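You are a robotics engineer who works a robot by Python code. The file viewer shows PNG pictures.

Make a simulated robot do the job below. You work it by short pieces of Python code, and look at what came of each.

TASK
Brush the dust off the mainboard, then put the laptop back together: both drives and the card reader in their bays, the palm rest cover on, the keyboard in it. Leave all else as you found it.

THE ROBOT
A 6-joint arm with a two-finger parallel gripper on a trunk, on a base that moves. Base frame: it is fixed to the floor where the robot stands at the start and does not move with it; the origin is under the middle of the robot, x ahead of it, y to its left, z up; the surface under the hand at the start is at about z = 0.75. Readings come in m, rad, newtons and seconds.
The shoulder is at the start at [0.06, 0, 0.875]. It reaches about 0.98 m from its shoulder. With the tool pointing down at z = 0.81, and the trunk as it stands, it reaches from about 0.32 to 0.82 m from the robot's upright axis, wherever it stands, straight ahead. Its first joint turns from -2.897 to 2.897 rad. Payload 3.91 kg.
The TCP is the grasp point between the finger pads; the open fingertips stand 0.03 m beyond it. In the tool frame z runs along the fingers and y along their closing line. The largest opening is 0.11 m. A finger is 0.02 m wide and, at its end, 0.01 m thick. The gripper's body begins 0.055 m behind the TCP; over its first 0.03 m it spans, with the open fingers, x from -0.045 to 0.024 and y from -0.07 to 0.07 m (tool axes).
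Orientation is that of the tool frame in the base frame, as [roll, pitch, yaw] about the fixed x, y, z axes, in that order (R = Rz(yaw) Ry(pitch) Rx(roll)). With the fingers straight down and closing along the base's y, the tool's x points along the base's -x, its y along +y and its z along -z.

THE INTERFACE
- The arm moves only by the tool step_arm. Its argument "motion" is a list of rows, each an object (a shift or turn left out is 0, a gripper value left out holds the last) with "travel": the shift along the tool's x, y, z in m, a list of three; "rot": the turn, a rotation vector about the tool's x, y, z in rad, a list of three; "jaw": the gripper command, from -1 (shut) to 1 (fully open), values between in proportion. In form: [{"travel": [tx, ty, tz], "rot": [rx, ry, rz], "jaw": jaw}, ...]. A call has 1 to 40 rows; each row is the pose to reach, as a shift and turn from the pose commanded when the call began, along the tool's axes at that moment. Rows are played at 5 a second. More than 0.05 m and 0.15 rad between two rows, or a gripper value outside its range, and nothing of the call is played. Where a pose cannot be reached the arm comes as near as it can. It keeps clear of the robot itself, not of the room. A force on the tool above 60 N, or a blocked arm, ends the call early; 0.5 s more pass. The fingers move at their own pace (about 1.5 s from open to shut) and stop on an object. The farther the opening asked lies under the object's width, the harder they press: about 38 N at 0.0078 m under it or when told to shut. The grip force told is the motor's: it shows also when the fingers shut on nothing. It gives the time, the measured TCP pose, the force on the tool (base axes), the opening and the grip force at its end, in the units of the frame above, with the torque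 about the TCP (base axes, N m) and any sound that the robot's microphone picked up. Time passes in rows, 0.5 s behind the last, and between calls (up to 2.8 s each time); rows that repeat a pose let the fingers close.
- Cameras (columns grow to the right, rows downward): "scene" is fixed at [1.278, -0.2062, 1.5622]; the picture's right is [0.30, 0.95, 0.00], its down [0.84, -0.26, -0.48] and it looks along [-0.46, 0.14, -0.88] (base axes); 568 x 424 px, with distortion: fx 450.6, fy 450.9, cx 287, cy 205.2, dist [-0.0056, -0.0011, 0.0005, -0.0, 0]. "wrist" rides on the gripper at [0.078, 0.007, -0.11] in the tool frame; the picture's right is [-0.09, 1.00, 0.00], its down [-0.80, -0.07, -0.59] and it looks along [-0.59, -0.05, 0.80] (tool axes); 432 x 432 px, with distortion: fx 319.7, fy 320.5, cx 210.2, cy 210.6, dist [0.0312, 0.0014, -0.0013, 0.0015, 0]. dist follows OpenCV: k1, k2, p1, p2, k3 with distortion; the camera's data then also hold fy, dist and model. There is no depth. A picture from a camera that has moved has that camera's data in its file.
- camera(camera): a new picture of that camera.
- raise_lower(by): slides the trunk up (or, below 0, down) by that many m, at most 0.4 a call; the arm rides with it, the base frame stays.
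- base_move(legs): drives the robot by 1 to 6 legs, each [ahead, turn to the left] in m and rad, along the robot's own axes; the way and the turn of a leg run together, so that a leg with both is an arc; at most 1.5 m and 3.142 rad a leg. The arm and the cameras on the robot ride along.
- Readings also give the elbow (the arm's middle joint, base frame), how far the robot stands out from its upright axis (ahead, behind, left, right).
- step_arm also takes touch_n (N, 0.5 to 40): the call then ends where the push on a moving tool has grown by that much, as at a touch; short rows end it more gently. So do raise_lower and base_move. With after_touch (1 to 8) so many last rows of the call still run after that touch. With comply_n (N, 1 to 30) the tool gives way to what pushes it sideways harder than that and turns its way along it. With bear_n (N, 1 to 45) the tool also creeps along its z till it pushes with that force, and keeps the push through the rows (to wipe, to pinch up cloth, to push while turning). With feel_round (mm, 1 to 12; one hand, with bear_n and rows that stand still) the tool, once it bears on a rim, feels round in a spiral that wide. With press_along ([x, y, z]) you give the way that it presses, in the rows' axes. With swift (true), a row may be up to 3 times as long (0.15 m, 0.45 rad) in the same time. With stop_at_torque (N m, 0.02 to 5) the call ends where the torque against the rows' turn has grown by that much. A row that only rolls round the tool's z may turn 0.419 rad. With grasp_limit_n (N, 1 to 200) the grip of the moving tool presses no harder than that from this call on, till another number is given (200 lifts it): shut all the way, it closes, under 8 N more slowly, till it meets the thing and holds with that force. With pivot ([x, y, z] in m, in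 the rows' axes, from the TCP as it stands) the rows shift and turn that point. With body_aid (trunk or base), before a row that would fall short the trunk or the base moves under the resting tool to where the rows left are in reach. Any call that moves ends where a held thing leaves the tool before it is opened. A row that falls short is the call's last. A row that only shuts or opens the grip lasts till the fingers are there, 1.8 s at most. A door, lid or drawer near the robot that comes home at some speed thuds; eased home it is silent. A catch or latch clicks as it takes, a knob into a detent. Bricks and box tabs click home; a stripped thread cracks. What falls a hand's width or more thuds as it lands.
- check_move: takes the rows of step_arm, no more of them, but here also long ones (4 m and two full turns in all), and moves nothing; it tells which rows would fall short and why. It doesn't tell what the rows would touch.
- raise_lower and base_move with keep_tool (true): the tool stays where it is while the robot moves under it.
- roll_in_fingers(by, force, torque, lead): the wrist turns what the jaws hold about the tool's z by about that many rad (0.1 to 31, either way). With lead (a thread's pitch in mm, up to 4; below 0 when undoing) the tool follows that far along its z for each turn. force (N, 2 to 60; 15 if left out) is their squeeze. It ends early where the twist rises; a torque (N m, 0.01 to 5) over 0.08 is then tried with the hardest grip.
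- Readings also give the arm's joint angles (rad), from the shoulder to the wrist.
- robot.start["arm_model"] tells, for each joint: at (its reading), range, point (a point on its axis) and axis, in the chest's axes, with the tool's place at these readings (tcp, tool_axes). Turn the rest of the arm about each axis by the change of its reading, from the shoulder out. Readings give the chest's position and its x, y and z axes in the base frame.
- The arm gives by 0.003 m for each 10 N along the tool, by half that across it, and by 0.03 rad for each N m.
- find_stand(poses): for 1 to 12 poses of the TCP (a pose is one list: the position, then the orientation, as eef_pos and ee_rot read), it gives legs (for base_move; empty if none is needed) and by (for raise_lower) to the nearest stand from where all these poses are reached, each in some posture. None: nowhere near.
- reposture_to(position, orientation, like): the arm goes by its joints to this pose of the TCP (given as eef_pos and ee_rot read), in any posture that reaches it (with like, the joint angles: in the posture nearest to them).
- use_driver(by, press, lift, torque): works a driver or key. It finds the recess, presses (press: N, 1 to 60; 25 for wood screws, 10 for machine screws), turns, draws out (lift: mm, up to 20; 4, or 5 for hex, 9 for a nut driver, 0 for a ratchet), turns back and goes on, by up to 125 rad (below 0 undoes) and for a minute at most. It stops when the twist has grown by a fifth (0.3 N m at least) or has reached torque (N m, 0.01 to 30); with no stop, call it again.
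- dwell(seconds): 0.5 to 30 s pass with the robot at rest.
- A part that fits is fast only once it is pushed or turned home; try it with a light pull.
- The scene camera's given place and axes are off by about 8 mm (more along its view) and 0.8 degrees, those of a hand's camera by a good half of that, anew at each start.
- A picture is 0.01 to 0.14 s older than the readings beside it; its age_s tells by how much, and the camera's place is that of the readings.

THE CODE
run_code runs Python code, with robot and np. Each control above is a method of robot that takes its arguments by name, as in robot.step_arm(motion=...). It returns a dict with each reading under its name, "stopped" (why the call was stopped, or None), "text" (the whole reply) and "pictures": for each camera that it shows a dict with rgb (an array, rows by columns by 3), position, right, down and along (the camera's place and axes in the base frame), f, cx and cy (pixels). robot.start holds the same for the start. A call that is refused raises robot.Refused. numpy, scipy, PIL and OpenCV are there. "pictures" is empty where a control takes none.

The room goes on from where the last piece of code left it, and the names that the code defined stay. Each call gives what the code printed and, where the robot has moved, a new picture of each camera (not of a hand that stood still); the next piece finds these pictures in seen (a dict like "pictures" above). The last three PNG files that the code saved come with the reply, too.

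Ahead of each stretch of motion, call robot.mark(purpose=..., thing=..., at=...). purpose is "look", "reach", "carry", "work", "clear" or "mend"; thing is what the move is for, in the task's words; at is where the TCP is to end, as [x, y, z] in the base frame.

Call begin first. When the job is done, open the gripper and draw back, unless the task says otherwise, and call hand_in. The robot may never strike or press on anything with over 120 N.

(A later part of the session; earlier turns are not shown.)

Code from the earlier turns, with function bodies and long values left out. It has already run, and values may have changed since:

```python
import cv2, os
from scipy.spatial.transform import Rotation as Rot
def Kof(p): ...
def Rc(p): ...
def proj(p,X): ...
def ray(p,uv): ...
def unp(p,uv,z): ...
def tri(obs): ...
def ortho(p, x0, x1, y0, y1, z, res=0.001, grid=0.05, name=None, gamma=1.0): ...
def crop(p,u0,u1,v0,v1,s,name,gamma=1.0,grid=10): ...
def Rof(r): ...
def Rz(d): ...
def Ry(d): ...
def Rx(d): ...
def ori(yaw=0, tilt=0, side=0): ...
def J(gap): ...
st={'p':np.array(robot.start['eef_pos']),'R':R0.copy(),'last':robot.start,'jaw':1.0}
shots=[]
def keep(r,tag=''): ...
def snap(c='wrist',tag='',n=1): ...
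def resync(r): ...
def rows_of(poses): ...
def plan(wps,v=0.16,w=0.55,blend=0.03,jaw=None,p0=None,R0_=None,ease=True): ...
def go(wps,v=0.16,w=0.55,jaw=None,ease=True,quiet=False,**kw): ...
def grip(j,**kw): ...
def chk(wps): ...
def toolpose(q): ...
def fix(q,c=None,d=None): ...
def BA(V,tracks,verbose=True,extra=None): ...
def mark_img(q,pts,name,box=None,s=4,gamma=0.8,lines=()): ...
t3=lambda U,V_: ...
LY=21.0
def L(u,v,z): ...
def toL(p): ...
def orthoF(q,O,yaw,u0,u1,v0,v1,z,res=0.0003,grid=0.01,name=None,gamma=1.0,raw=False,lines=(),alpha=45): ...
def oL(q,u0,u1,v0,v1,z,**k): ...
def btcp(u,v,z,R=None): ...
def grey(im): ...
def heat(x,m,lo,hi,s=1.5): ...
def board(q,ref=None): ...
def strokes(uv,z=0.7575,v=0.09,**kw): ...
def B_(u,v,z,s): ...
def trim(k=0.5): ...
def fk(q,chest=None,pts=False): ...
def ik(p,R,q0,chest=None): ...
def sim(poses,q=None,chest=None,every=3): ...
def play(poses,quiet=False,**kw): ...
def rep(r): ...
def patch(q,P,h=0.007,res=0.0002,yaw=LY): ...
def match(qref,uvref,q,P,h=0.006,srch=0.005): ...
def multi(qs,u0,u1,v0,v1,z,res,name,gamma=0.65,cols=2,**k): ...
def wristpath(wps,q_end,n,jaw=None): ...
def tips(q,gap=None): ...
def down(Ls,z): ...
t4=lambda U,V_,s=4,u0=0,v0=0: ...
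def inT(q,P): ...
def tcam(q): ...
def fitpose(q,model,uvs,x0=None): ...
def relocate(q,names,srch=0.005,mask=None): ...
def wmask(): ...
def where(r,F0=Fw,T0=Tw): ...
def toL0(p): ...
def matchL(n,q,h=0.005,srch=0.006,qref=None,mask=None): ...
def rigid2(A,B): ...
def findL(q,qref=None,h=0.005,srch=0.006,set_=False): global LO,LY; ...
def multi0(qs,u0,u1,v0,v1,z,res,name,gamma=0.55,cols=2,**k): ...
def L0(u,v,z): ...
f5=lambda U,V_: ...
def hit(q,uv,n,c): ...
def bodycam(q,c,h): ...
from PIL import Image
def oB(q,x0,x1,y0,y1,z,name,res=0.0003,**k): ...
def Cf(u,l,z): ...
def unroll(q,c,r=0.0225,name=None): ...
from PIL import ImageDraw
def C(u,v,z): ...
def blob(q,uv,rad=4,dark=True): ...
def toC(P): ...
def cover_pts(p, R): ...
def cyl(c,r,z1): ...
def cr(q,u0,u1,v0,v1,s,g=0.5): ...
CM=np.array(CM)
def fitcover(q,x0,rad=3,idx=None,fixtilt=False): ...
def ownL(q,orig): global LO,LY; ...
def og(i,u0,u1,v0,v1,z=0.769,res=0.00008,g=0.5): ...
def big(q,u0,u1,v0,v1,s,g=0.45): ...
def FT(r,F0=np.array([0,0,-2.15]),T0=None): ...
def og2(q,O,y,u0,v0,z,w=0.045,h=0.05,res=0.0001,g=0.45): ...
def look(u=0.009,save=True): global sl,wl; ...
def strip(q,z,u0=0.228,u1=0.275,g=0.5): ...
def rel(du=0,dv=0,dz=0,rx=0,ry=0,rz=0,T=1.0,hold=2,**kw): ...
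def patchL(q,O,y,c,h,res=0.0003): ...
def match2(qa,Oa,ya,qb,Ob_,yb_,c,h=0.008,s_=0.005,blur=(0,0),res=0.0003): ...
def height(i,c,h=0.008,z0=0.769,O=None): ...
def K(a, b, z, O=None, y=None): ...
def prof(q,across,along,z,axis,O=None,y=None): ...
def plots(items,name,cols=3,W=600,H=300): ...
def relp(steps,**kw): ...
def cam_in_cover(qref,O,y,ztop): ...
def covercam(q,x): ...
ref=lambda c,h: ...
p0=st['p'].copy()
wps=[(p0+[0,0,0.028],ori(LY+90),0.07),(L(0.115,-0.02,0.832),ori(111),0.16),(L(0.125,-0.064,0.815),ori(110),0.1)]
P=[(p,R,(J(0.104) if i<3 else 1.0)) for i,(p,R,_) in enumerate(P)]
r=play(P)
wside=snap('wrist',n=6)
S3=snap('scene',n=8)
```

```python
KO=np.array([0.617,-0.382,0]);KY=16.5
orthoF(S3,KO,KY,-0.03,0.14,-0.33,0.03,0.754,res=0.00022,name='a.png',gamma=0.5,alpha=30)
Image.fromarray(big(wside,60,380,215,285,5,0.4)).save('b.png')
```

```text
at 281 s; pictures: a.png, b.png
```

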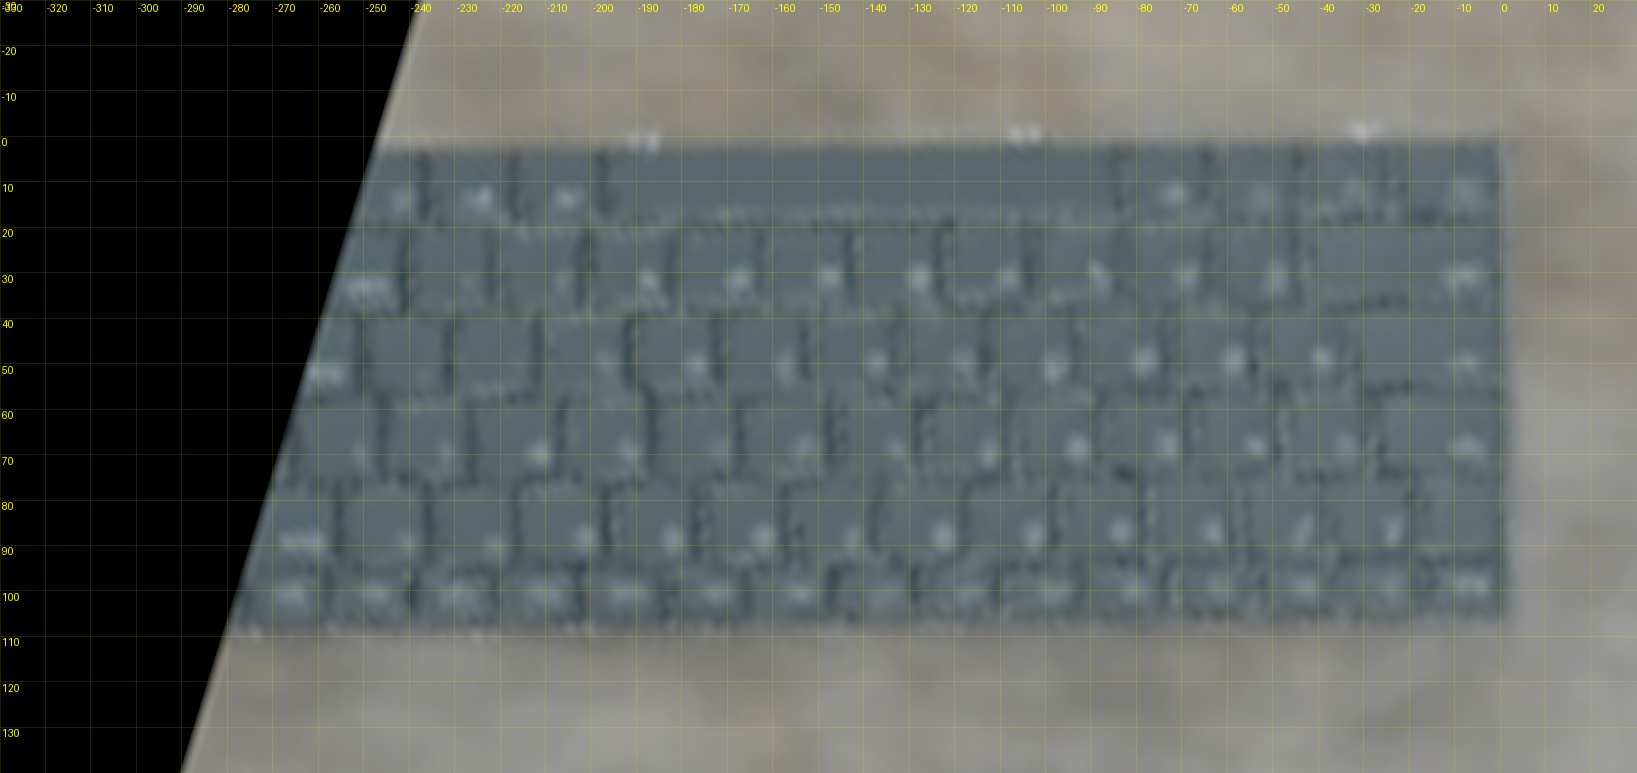

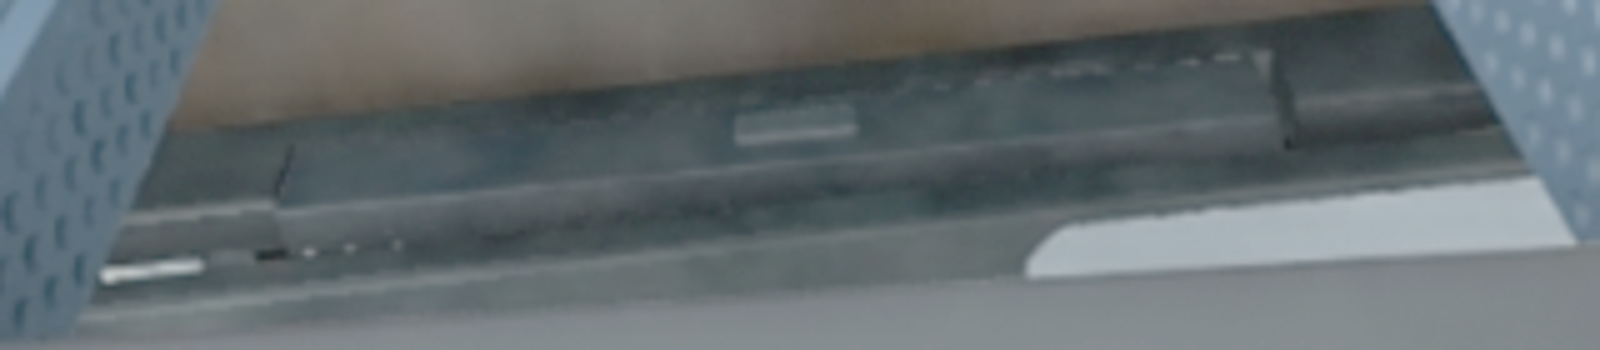

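```python
def sideview(q,b,a0,a1,z0,z1,res=0.0001,g=0.4):
    a=np.arange(a0,a1,res);zs=np.arange(z1,z0,-res);P=K(a,b,0.0)[None]+np.zeros((len(zs),1,3));P[...,2]=zs[:,None]
    uv=proj(fix(q),P).astype(np.float32);im=cv2.remap(q['rgb'],uv[...,0],uv[...,1],cv2.INTER_CUBIC)
    im=np.clip(255*((im/255.)**g)*1.4,0,255).astype(np.uint8);I=Image.fromarray(im);D=ImageDraw.Draw(I,'RGBA')
    for z in np.arange(np.ceil(z0*200)/200,z1,0.005): D.line([(0,(z1-z)/res),(len(a),(z1-z)/res)],fill=(255,255,0,40));D.text((2,(z1-z)/res),'%d'%round(z*1000),fill='yellow')
    for x in np.arange(np.ceil(a0*100)/100,a1,0.01): D.text(((x-a0)/res,2),'%d'%round(x*1000),fill='yellow')
    return np.array(I)
print(np.round(toL(fix(wside)['position']),4))
Image.fromarray(np.vstack([sideview(wside,-0.1907,0.025,0.215,0.742,0.787),sideview(shots[52],-0.1907,0.025,0.215,0.742,0.787)])).save('a.png')
print(np.round(toL(fix(shots[52])['position']),4))
```

```text
[ 0.1176 -0.1436  0.9205]
[ 0.1286 -0.0926  0.893 ]
at 281 s; pictures: a.png
```

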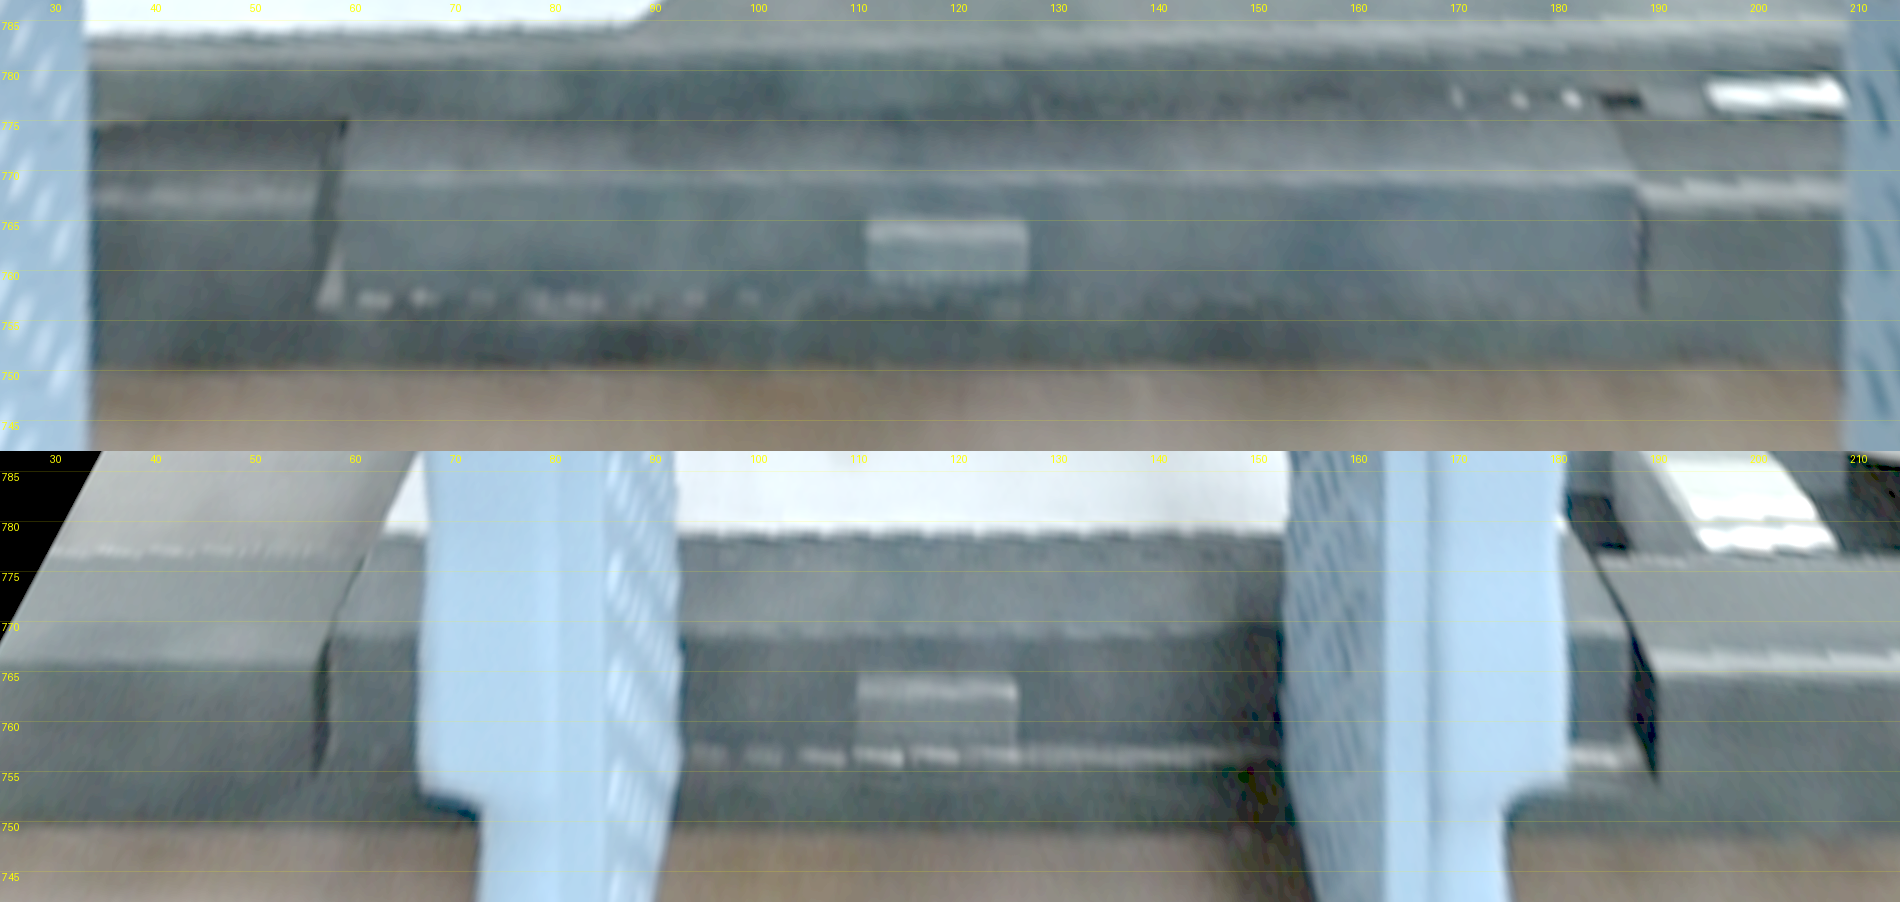

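```python
KO=np.array([0.617,-0.382,0])+Rz(16.5)@np.array([0.0553,-0.1463,0]);KY=16.95   # keyboard centre
def Kb(u,v,z): return KO+Rz(KY)@np.array([u,v,0])+[0,0,z]
Rk=ori(KY+90)
robot.mark(purpose='reach',thing='keyboard',at=[float(x) for x in Kb(0,0,0.782)])
wps=[(np.array([0.655,-0.24,0.84]),ori(109),0.17),(Kb(0,0.02,0.835),Rk,0.2),(Kb(0,0,0.803),Rk,0.08)]
r=go(wps,jaw=1.0)
wk1=snap('wrist',n=4)
orthoF(wk1,KO,KY,-0.075,0.075,-0.075,0.085,0.7535,res=0.00013,name='a.png',gamma=0.5,alpha=30)
```

```text
resid mm [ 0.4 -0.3  1.3]
t 284.2 pos [0.7112, -0.5063, 0.8017] rot [3.141, 0.001, -1.277] F [0.1, -0.8, 0.1] T [0.03, -0.01, -0.01] gap 0.1099 grip 0.0 stop
at 284 s; pictures: scene, wrist, a.png
```

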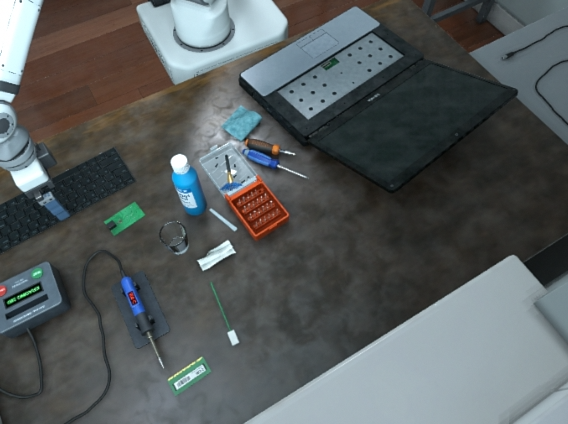

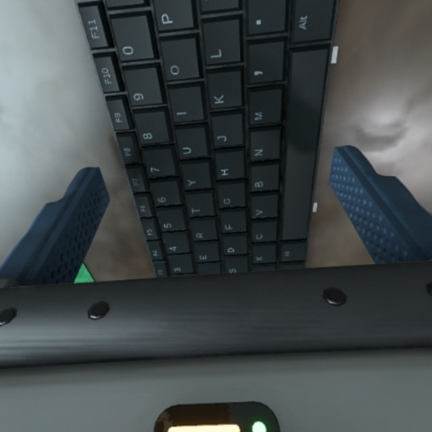

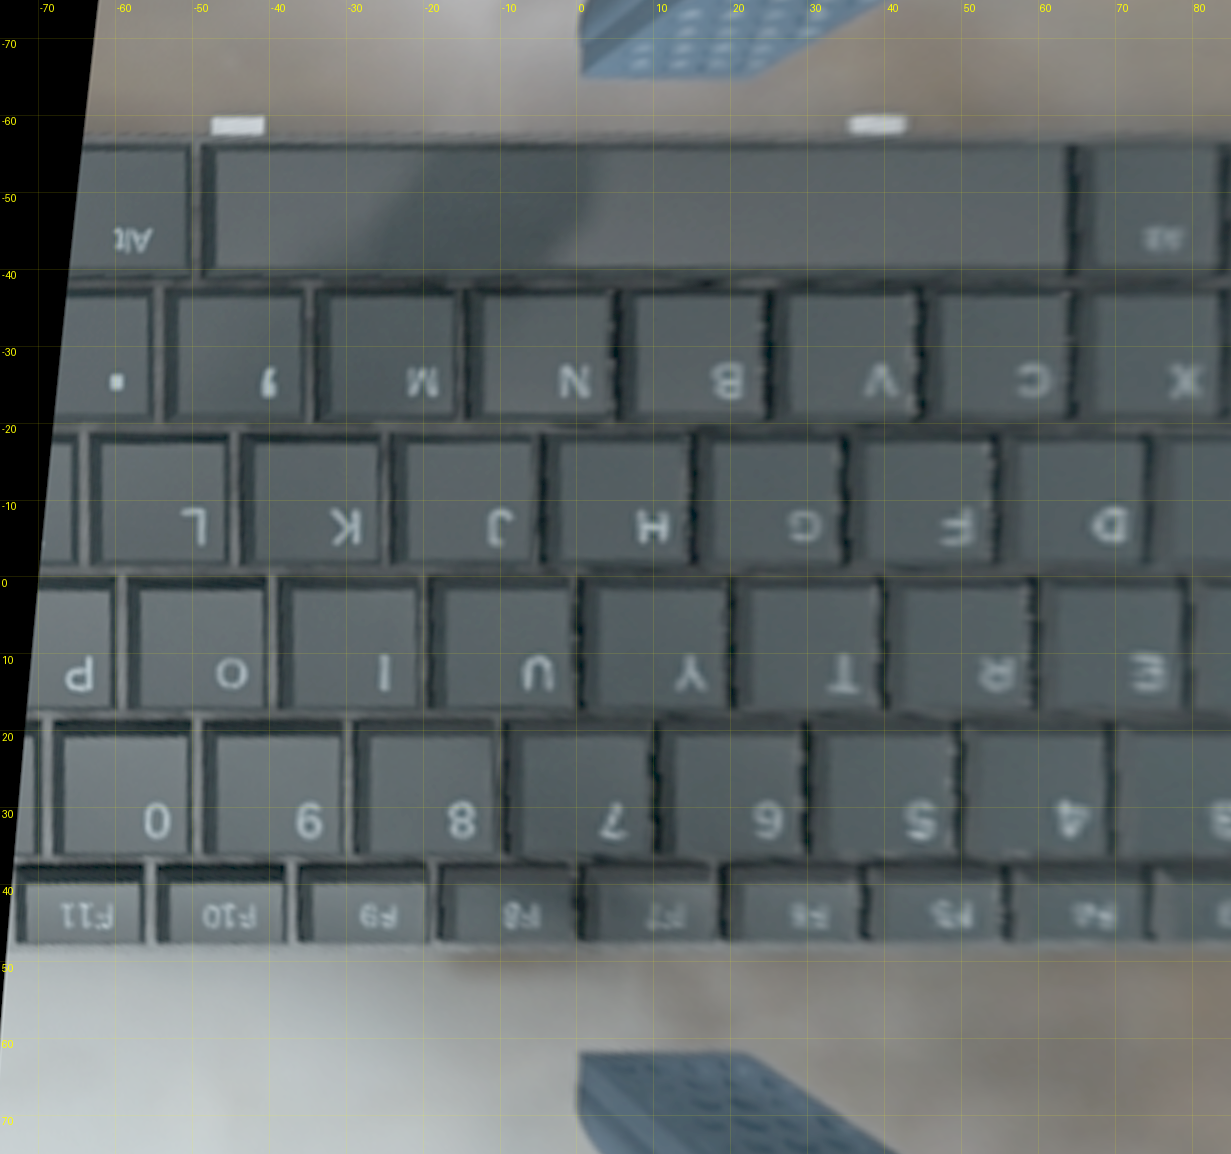

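```python
pm=np.array(st['last']['eef_pos']);print(np.round(Rz(KY).T@(st['p']-KO)*1000,1),np.round(Rz(KY).T@(fix(wk1)['position']-KO)*1000,1))
pk=Kb(-0.0043,-0.0025,0.7885)
r=go([(pk,Rk,0.03)])
wk2=snap('wrist',n=4)
def kview(q,name='a.png',z=0.7515):
    I1=np.array(orthoF(q,KO,KY,-0.068,-0.048,-0.055,0.045,z,res=0.00006,gamma=0.45,alpha=40,grid=0.002))
    I2=np.array(orthoF(q,KO,KY,0.040,0.060,-0.055,0.045,z,res=0.00006,gamma=0.45,alpha=40,grid=0.002))
    Image.fromarray(np.vstack([I1,I2])).save(name)
    tp,tR=toolpose(q);print('pads u',[round((Rz(KY).T@(tp+tR@np.array([0,s_*q['gap']/2,0.03])-KO))[0]*1000,2) for s_ in(1,-1)],'cam',np.round(Rz(KY).T@(fix(q)['position']-KO)*1000,1))
kview(wk2)
```

```text
[-1.000e-01  1.000e-01  8.025e+02] [ -6.8 -79.3 909.1]
resid mm [ 1.2 -0.3 -0.1]
t 285.5 pos [0.707, -0.5099, 0.7886] rot [3.141, 0.001, -1.277] F [0.4, 0.0, -0.8] T [0.02, 0.01, 0.0] gap 0.1099 grip 0.0 stop 
pads u [np.float64(-60.65), np.float64(49.25)] cam [-10.6 -82.4 895.1]
at 286 s; pictures: scene, wrist, a.png
```

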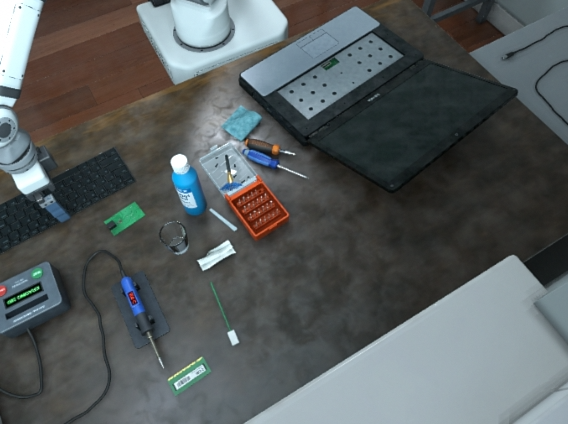

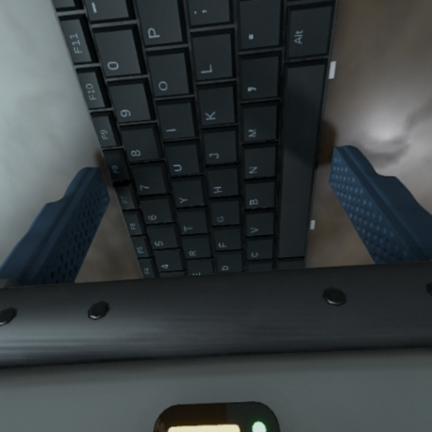

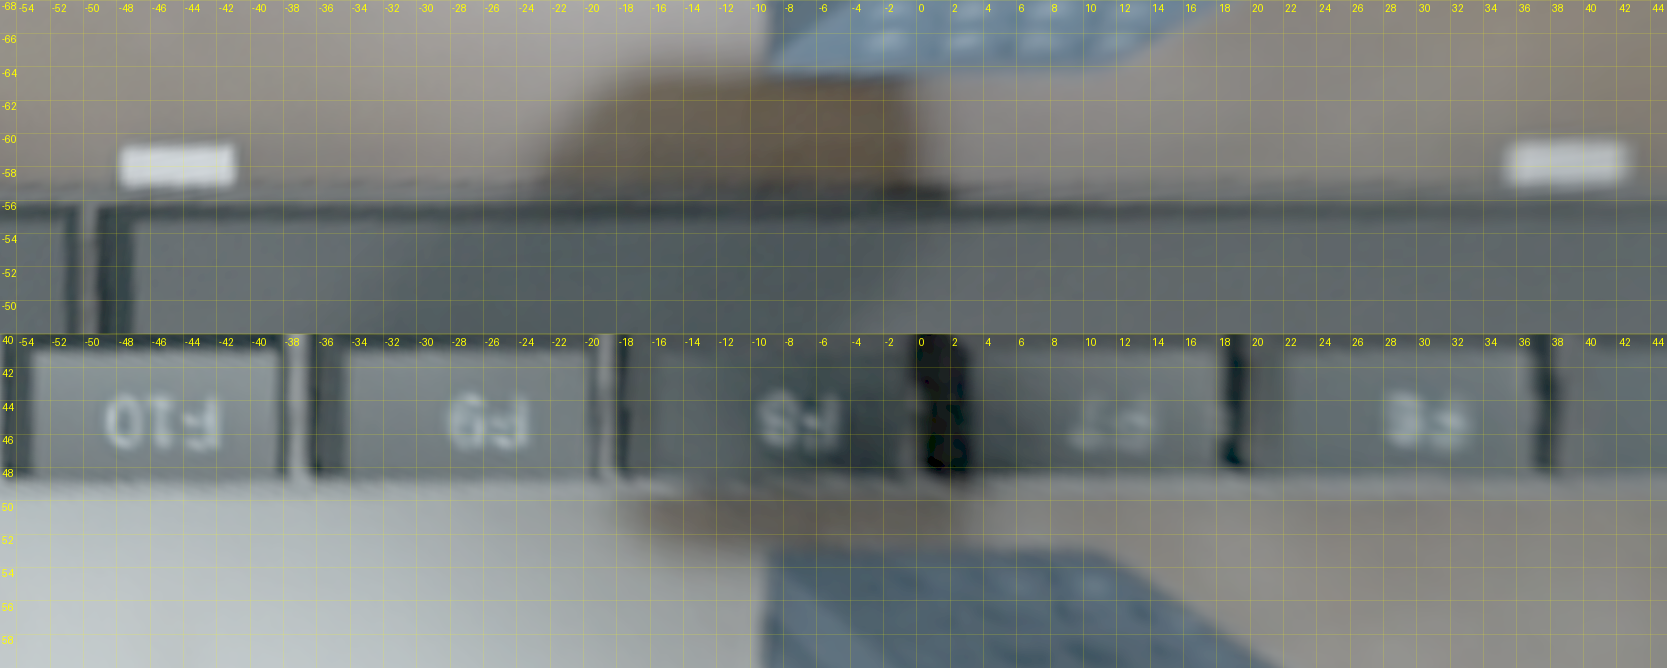

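```python
pm=np.array(st['last']['eef_pos']);print(np.round(Rz(KY).T@(st['p']-KO)*1000,1))
p1=st['p']+Rz(KY)@np.array([0.0016,0,0])
r=go([(np.array([p1[0],p1[1],0.787]),Rk,0.006),(np.array([p1[0],p1[1],0.777]),Rk,0.008)],touch_n=3,ease=False)
wk3=snap('wrist',n=4);kview(wk3)
```

```text
[ -4.7  -2.2 788.5]
t 287.9 pos [0.7086, -0.5088, 0.7803] rot [3.141, -0.001, -1.277] F [-0.2, 0.5, 0.9] T [0.01, -0.03, -0.01] gap 0.1099 grip 0.0 stop stopped in row 9: the force on the tool changed by as much a
pads u [np.float64(-58.63), np.float64(51.27)] cam [ -8.2 -82.4 886.4]
at 288 s; pictures: scene, wrist, a.png
```

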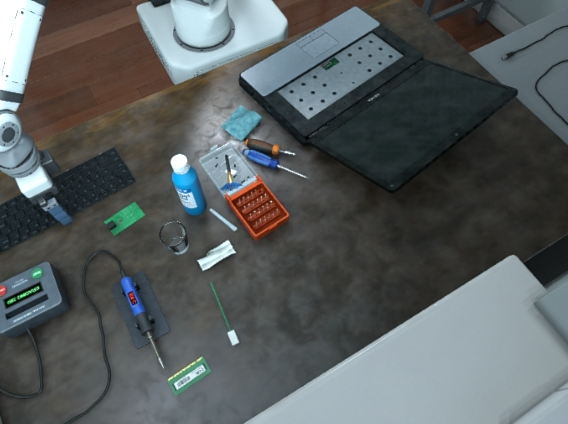

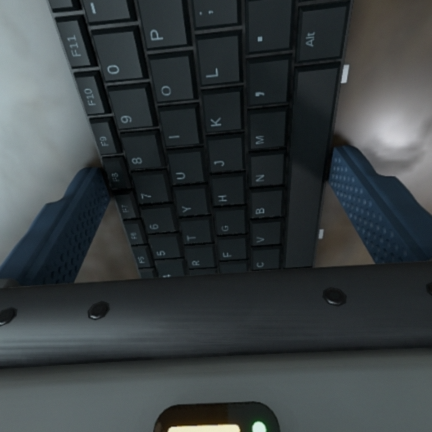

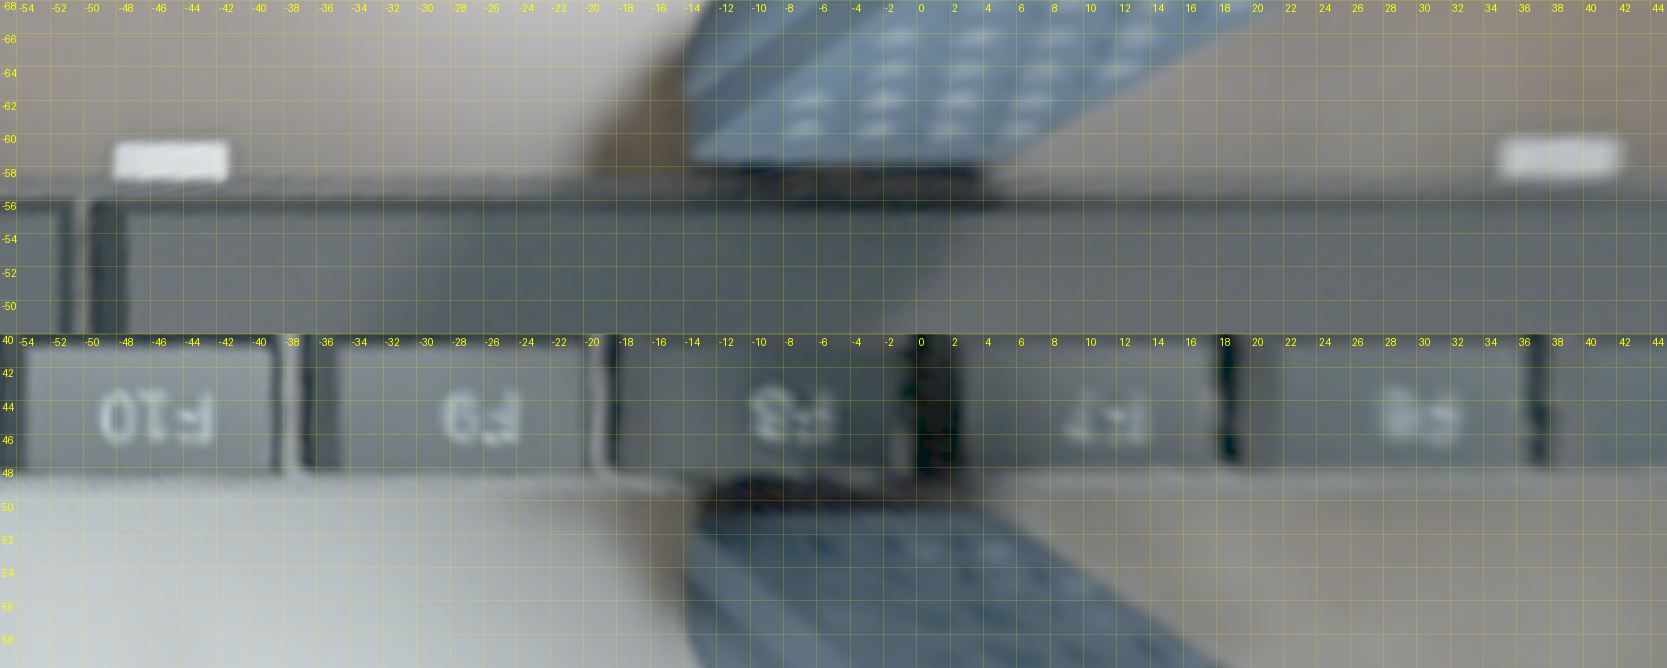

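```python
p0=st['p'].copy();p1=p0+[0,0,0.0014]+Rz(KY)@np.array([-0.0002,0,0])
r=play([(p1,Rk,1.0),(p1,Rk,1.0),(p1,Rk,-1.0)])
wk4=snap('wrist',n=3)
if r['finger_gap']>0.098:
    robot.mark(purpose='carry',thing='keyboard',at=[float(x) for x in L(0.161,0.188,0.808)])
    r=go([(st['p']+[0,0,0.005],Rk,0.015),(st['p']+[0,0,0.025],Rk,0.04)])
wk5=snap('wrist',n=3);sk=snap('scene',n=4)
Image.fromarray(np.hstack([big(wk4,40,380,0,290,2,0.5),big(wk5,40,380,0,290,2,0.5)])).save('a.png')
```

```text
resid mm [ 0.6  2.2 -0.3]
t 289.2 pos [0.7078, -0.5111, 0.782] rot [3.14, 0.001, -1.267] F [0.5, 0.5, 1.1] T [-0.14, 0.1, -0.06] gap 0.1068 grip 38.3 stop 
    ['mean force: [0.13, 0.32, 0.23]']
resid mm [-0.2 -0.1  0.6]
t 291.0 pos [0.7084, -0.5097, 0.8062] rot [-3.141, 0.003, -1.278] F [-0.4, -0.3, -1.5] T [0.0, 0.02, 0.04] gap 0.1068 grip 37.6 stop
at 291 s; pictures: scene, wrist, a.png
```

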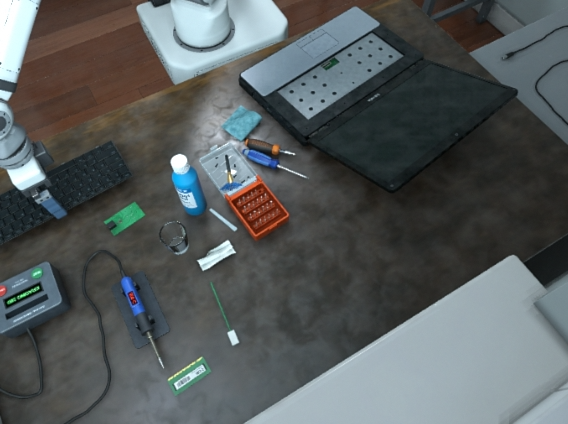

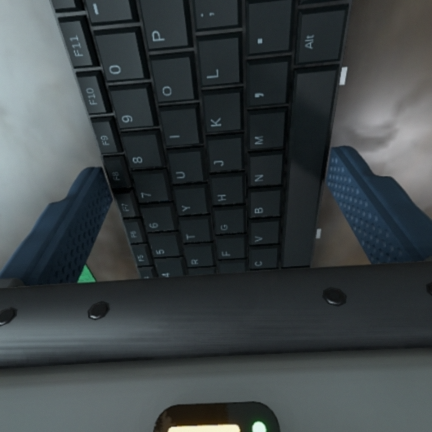

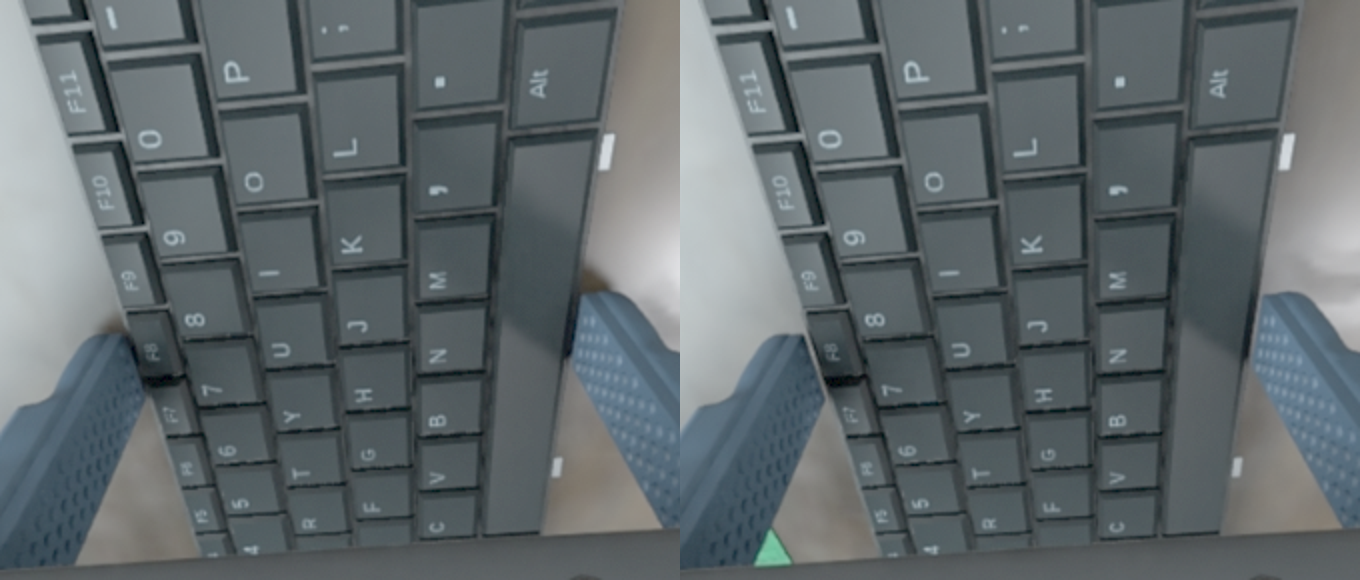

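```python
Rkl=Rot.from_rotvec(Rz(LY)@np.radians([0,-0.95,0])).as_matrix()@ori(LY+90-0.38)
tg=L(0.1622,0.1875,0.8215)
robot.mark(purpose='carry',thing='keyboard',at=[float(x) for x in L(0.1622,0.1875,0.811)])
wps=[(np.array([0.685,-0.45,0.85]),ori(107.5),0.12),(np.array([0.625,-0.12,0.862]),ori(110),0.2),(tg+Rz(LY)@np.array([-0.004,-0.01,0.03]),Rkl,0.18),(tg,Rkl,0.06)]
r=go(wps,w=0.4)
wk6=snap('wrist',n=4);sk6=snap('scene',n=8)
oL(wk6,0.085,0.24,0.11,0.27,0.792,res=0.00014,name='a.png',gamma=0.5,alpha=30)
oL(sk6,0.08,0.26,0.0,0.38,0.792,res=0.00024,name='b.png',gamma=0.5,alpha=30)
```

```text
resid mm [-0.4 -1.6  0.4]
t 296.1 pos [0.5867, 0.154, 0.8211] rot [-3.125, -0.003, -1.186] F [0.1, 0.0, -0.9] T [-0.04, 0.02, -0.02] gap 0.1068 grip 37.6 stop
at 296 s; pictures: scene, wrist, a.png, b.png
```

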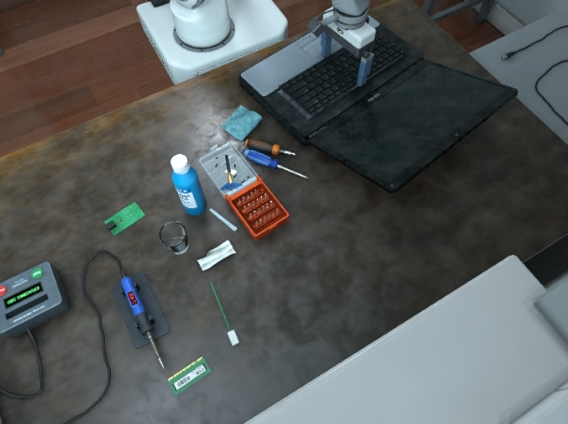

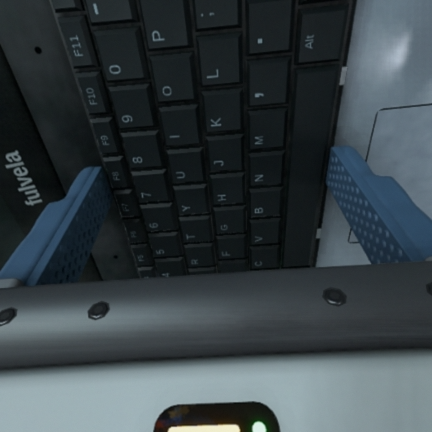

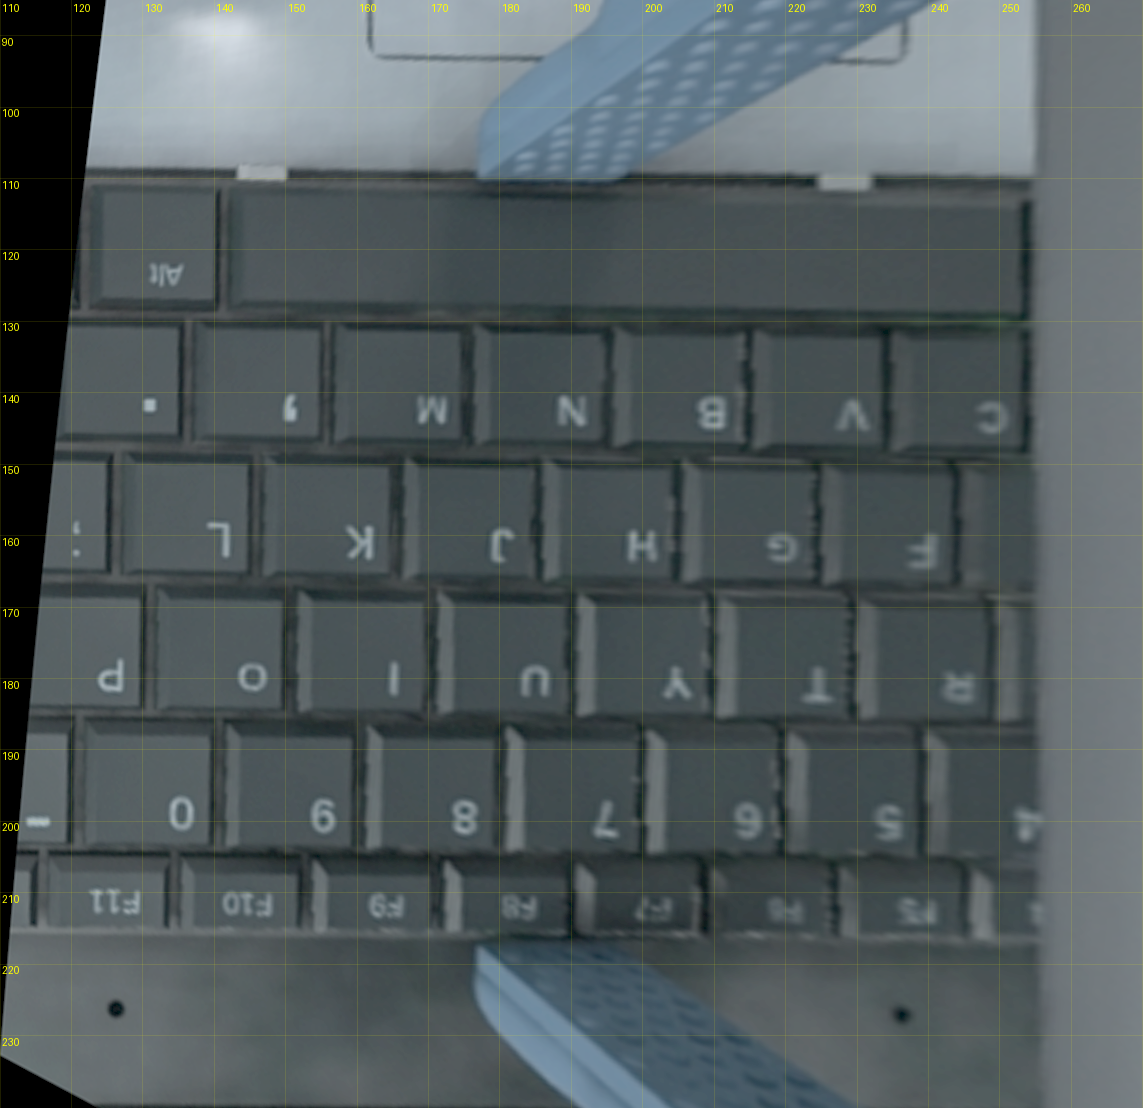

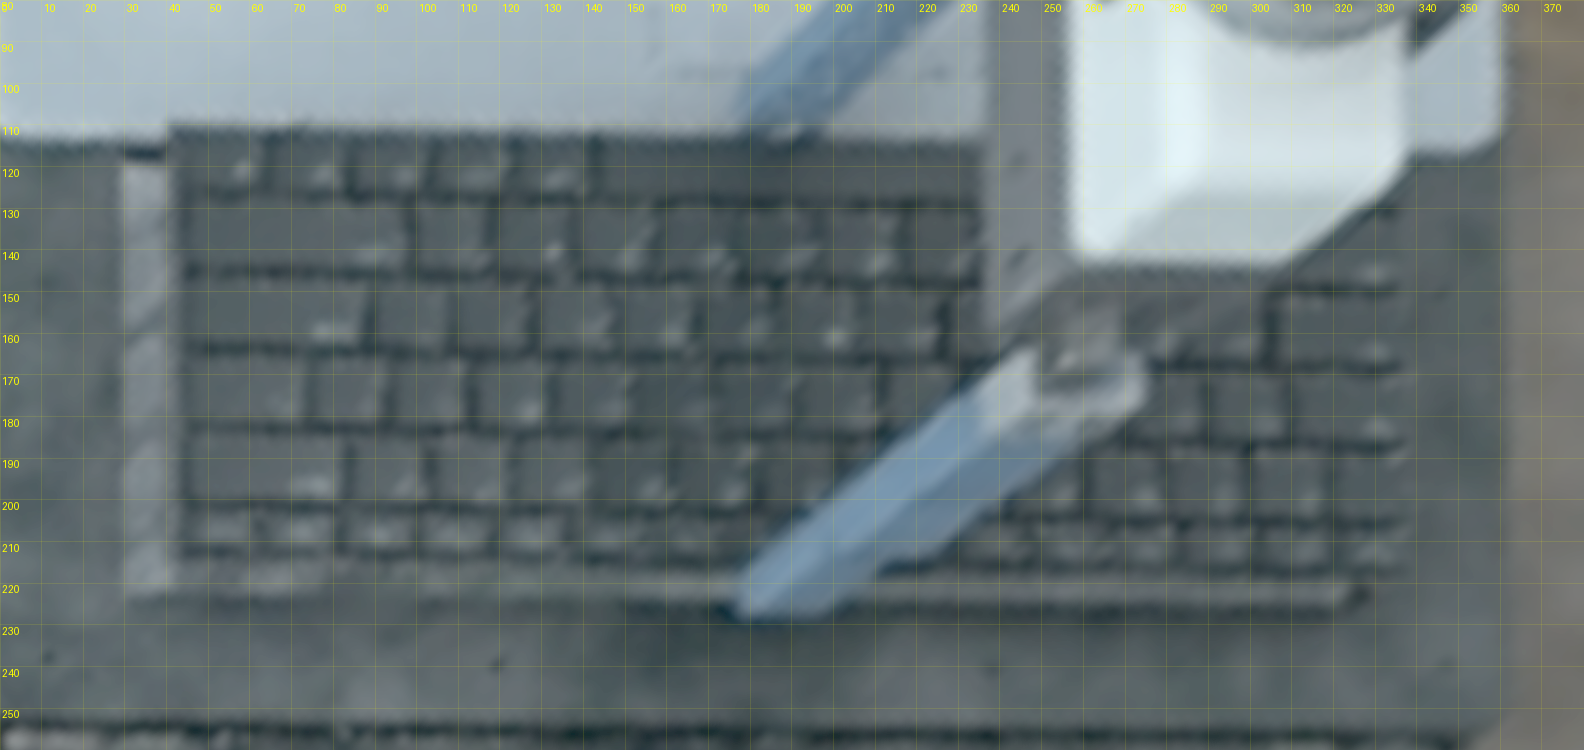

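```python
def FK(r): FT(r,F0=np.array([0,0,-1.2]),T0=np.zeros(3))
p0,R0_=st['p'].copy(),st['R'].copy()
Rn=Rot.from_rotvec(Rz(LY)@np.radians([0.15,0,0.25])).as_matrix()@R0_
d=Rz(LY)@np.array([-0.0016,-0.0011,0])
r=go([(p0+d+[0,0,-0.005],Rn,0.012),(p0+d+[0,0,-0.0135],Rn,0.008)],touch_n=3.5,ease=False);FK(r)
wk7=snap('wrist',n=4);sk7=snap('scene',n=8)
oL(wk7,0.075,0.24,0.11,0.27,0.7795,res=0.00014,name='a.png',gamma=0.45,alpha=30)
oL(sk7,0.08,0.26,0.0,0.38,0.781,res=0.00024,name='b.png',gamma=0.5,alpha=30)
```

```text
t 298.1 pos [0.5858, 0.1507, 0.8133] rot [-3.122, 0.002, -1.179] F [1.2, -0.7, -1.7] T [-0.05, 0.04, -0.01] gap 0.1068 grip 37.4 stop stopped in row 8: the force on the tool changed by as much a
tcp L [161.1 186.1 813.3] dF L [ 0.84 -1.11 -0.5 ] dT L [-0.031  0.056 -0.01 ]
at 298 s; pictures: scene, wrist, a.png, b.png
```

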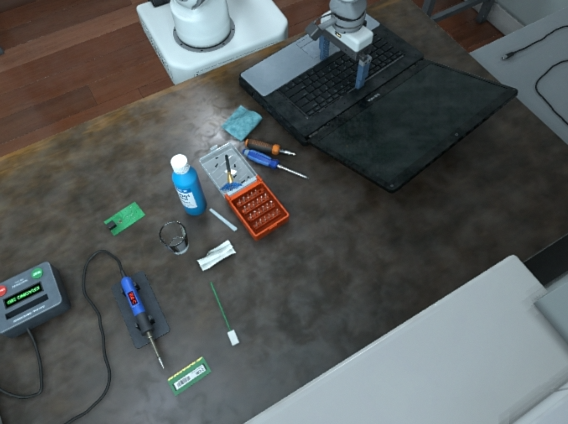

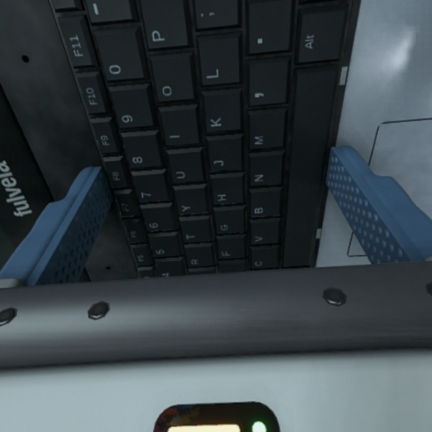

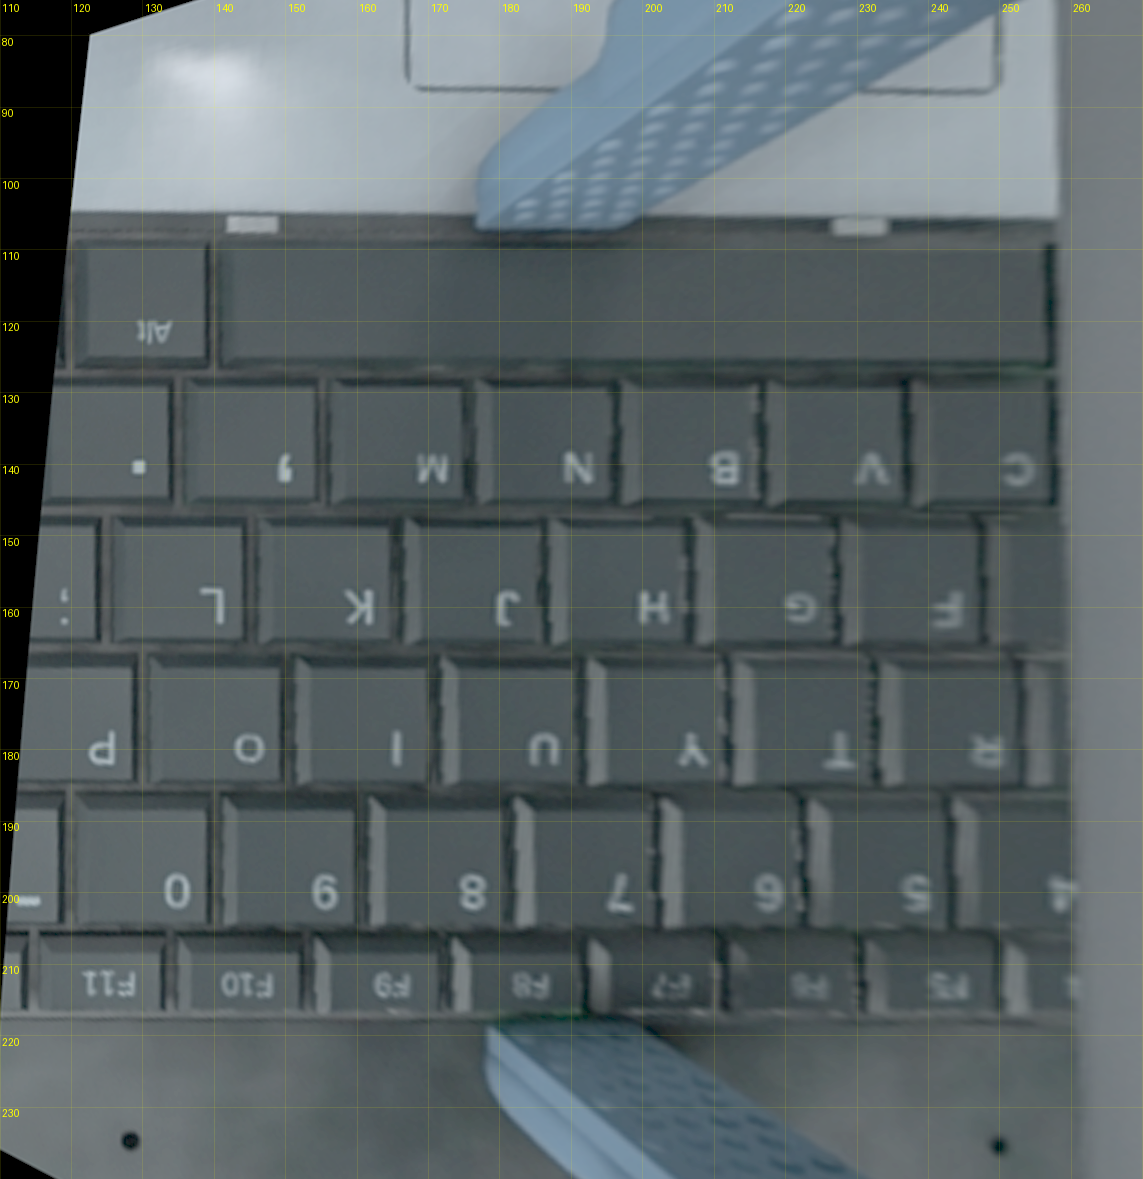

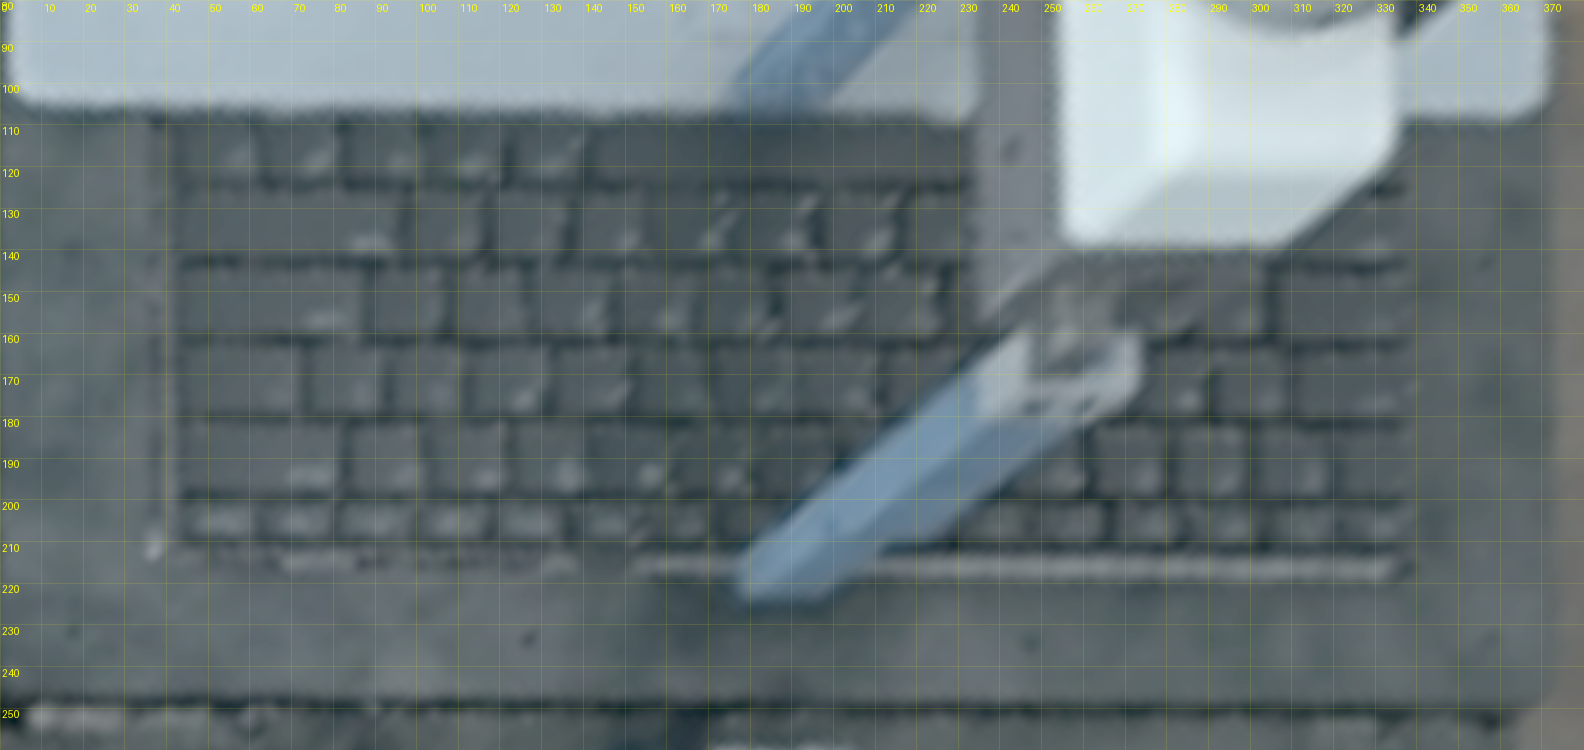

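```python
st['R']=Rn.copy()
r=relp([((0,0,-1.6,0,0,0),2),((0,0,-1.6,0,0,0),3)]);FK(r)
```

```text
t 299.2 pos [0.5848, 0.1508, 0.8127] rot [-3.126, 0.001, -1.177] F [-1.1, 0.1, 2.6] T [-0.13, 0.2, -0.02] gap 0.1068 grip 37.8 stop 
    ['mean force: [-0.82, 0.76, 2.69]']
tcp L [160.2 186.6 812.7] dF L [-0.47  1.02  4.84] dT L [-0.054  0.11  -0.02 ]
tcp L [160.2 186.6 812.7] dF L [-0.47  1.02  3.89] dT L [-0.044  0.235 -0.02 ]
at 299 s; pictures: scene, wrist
```

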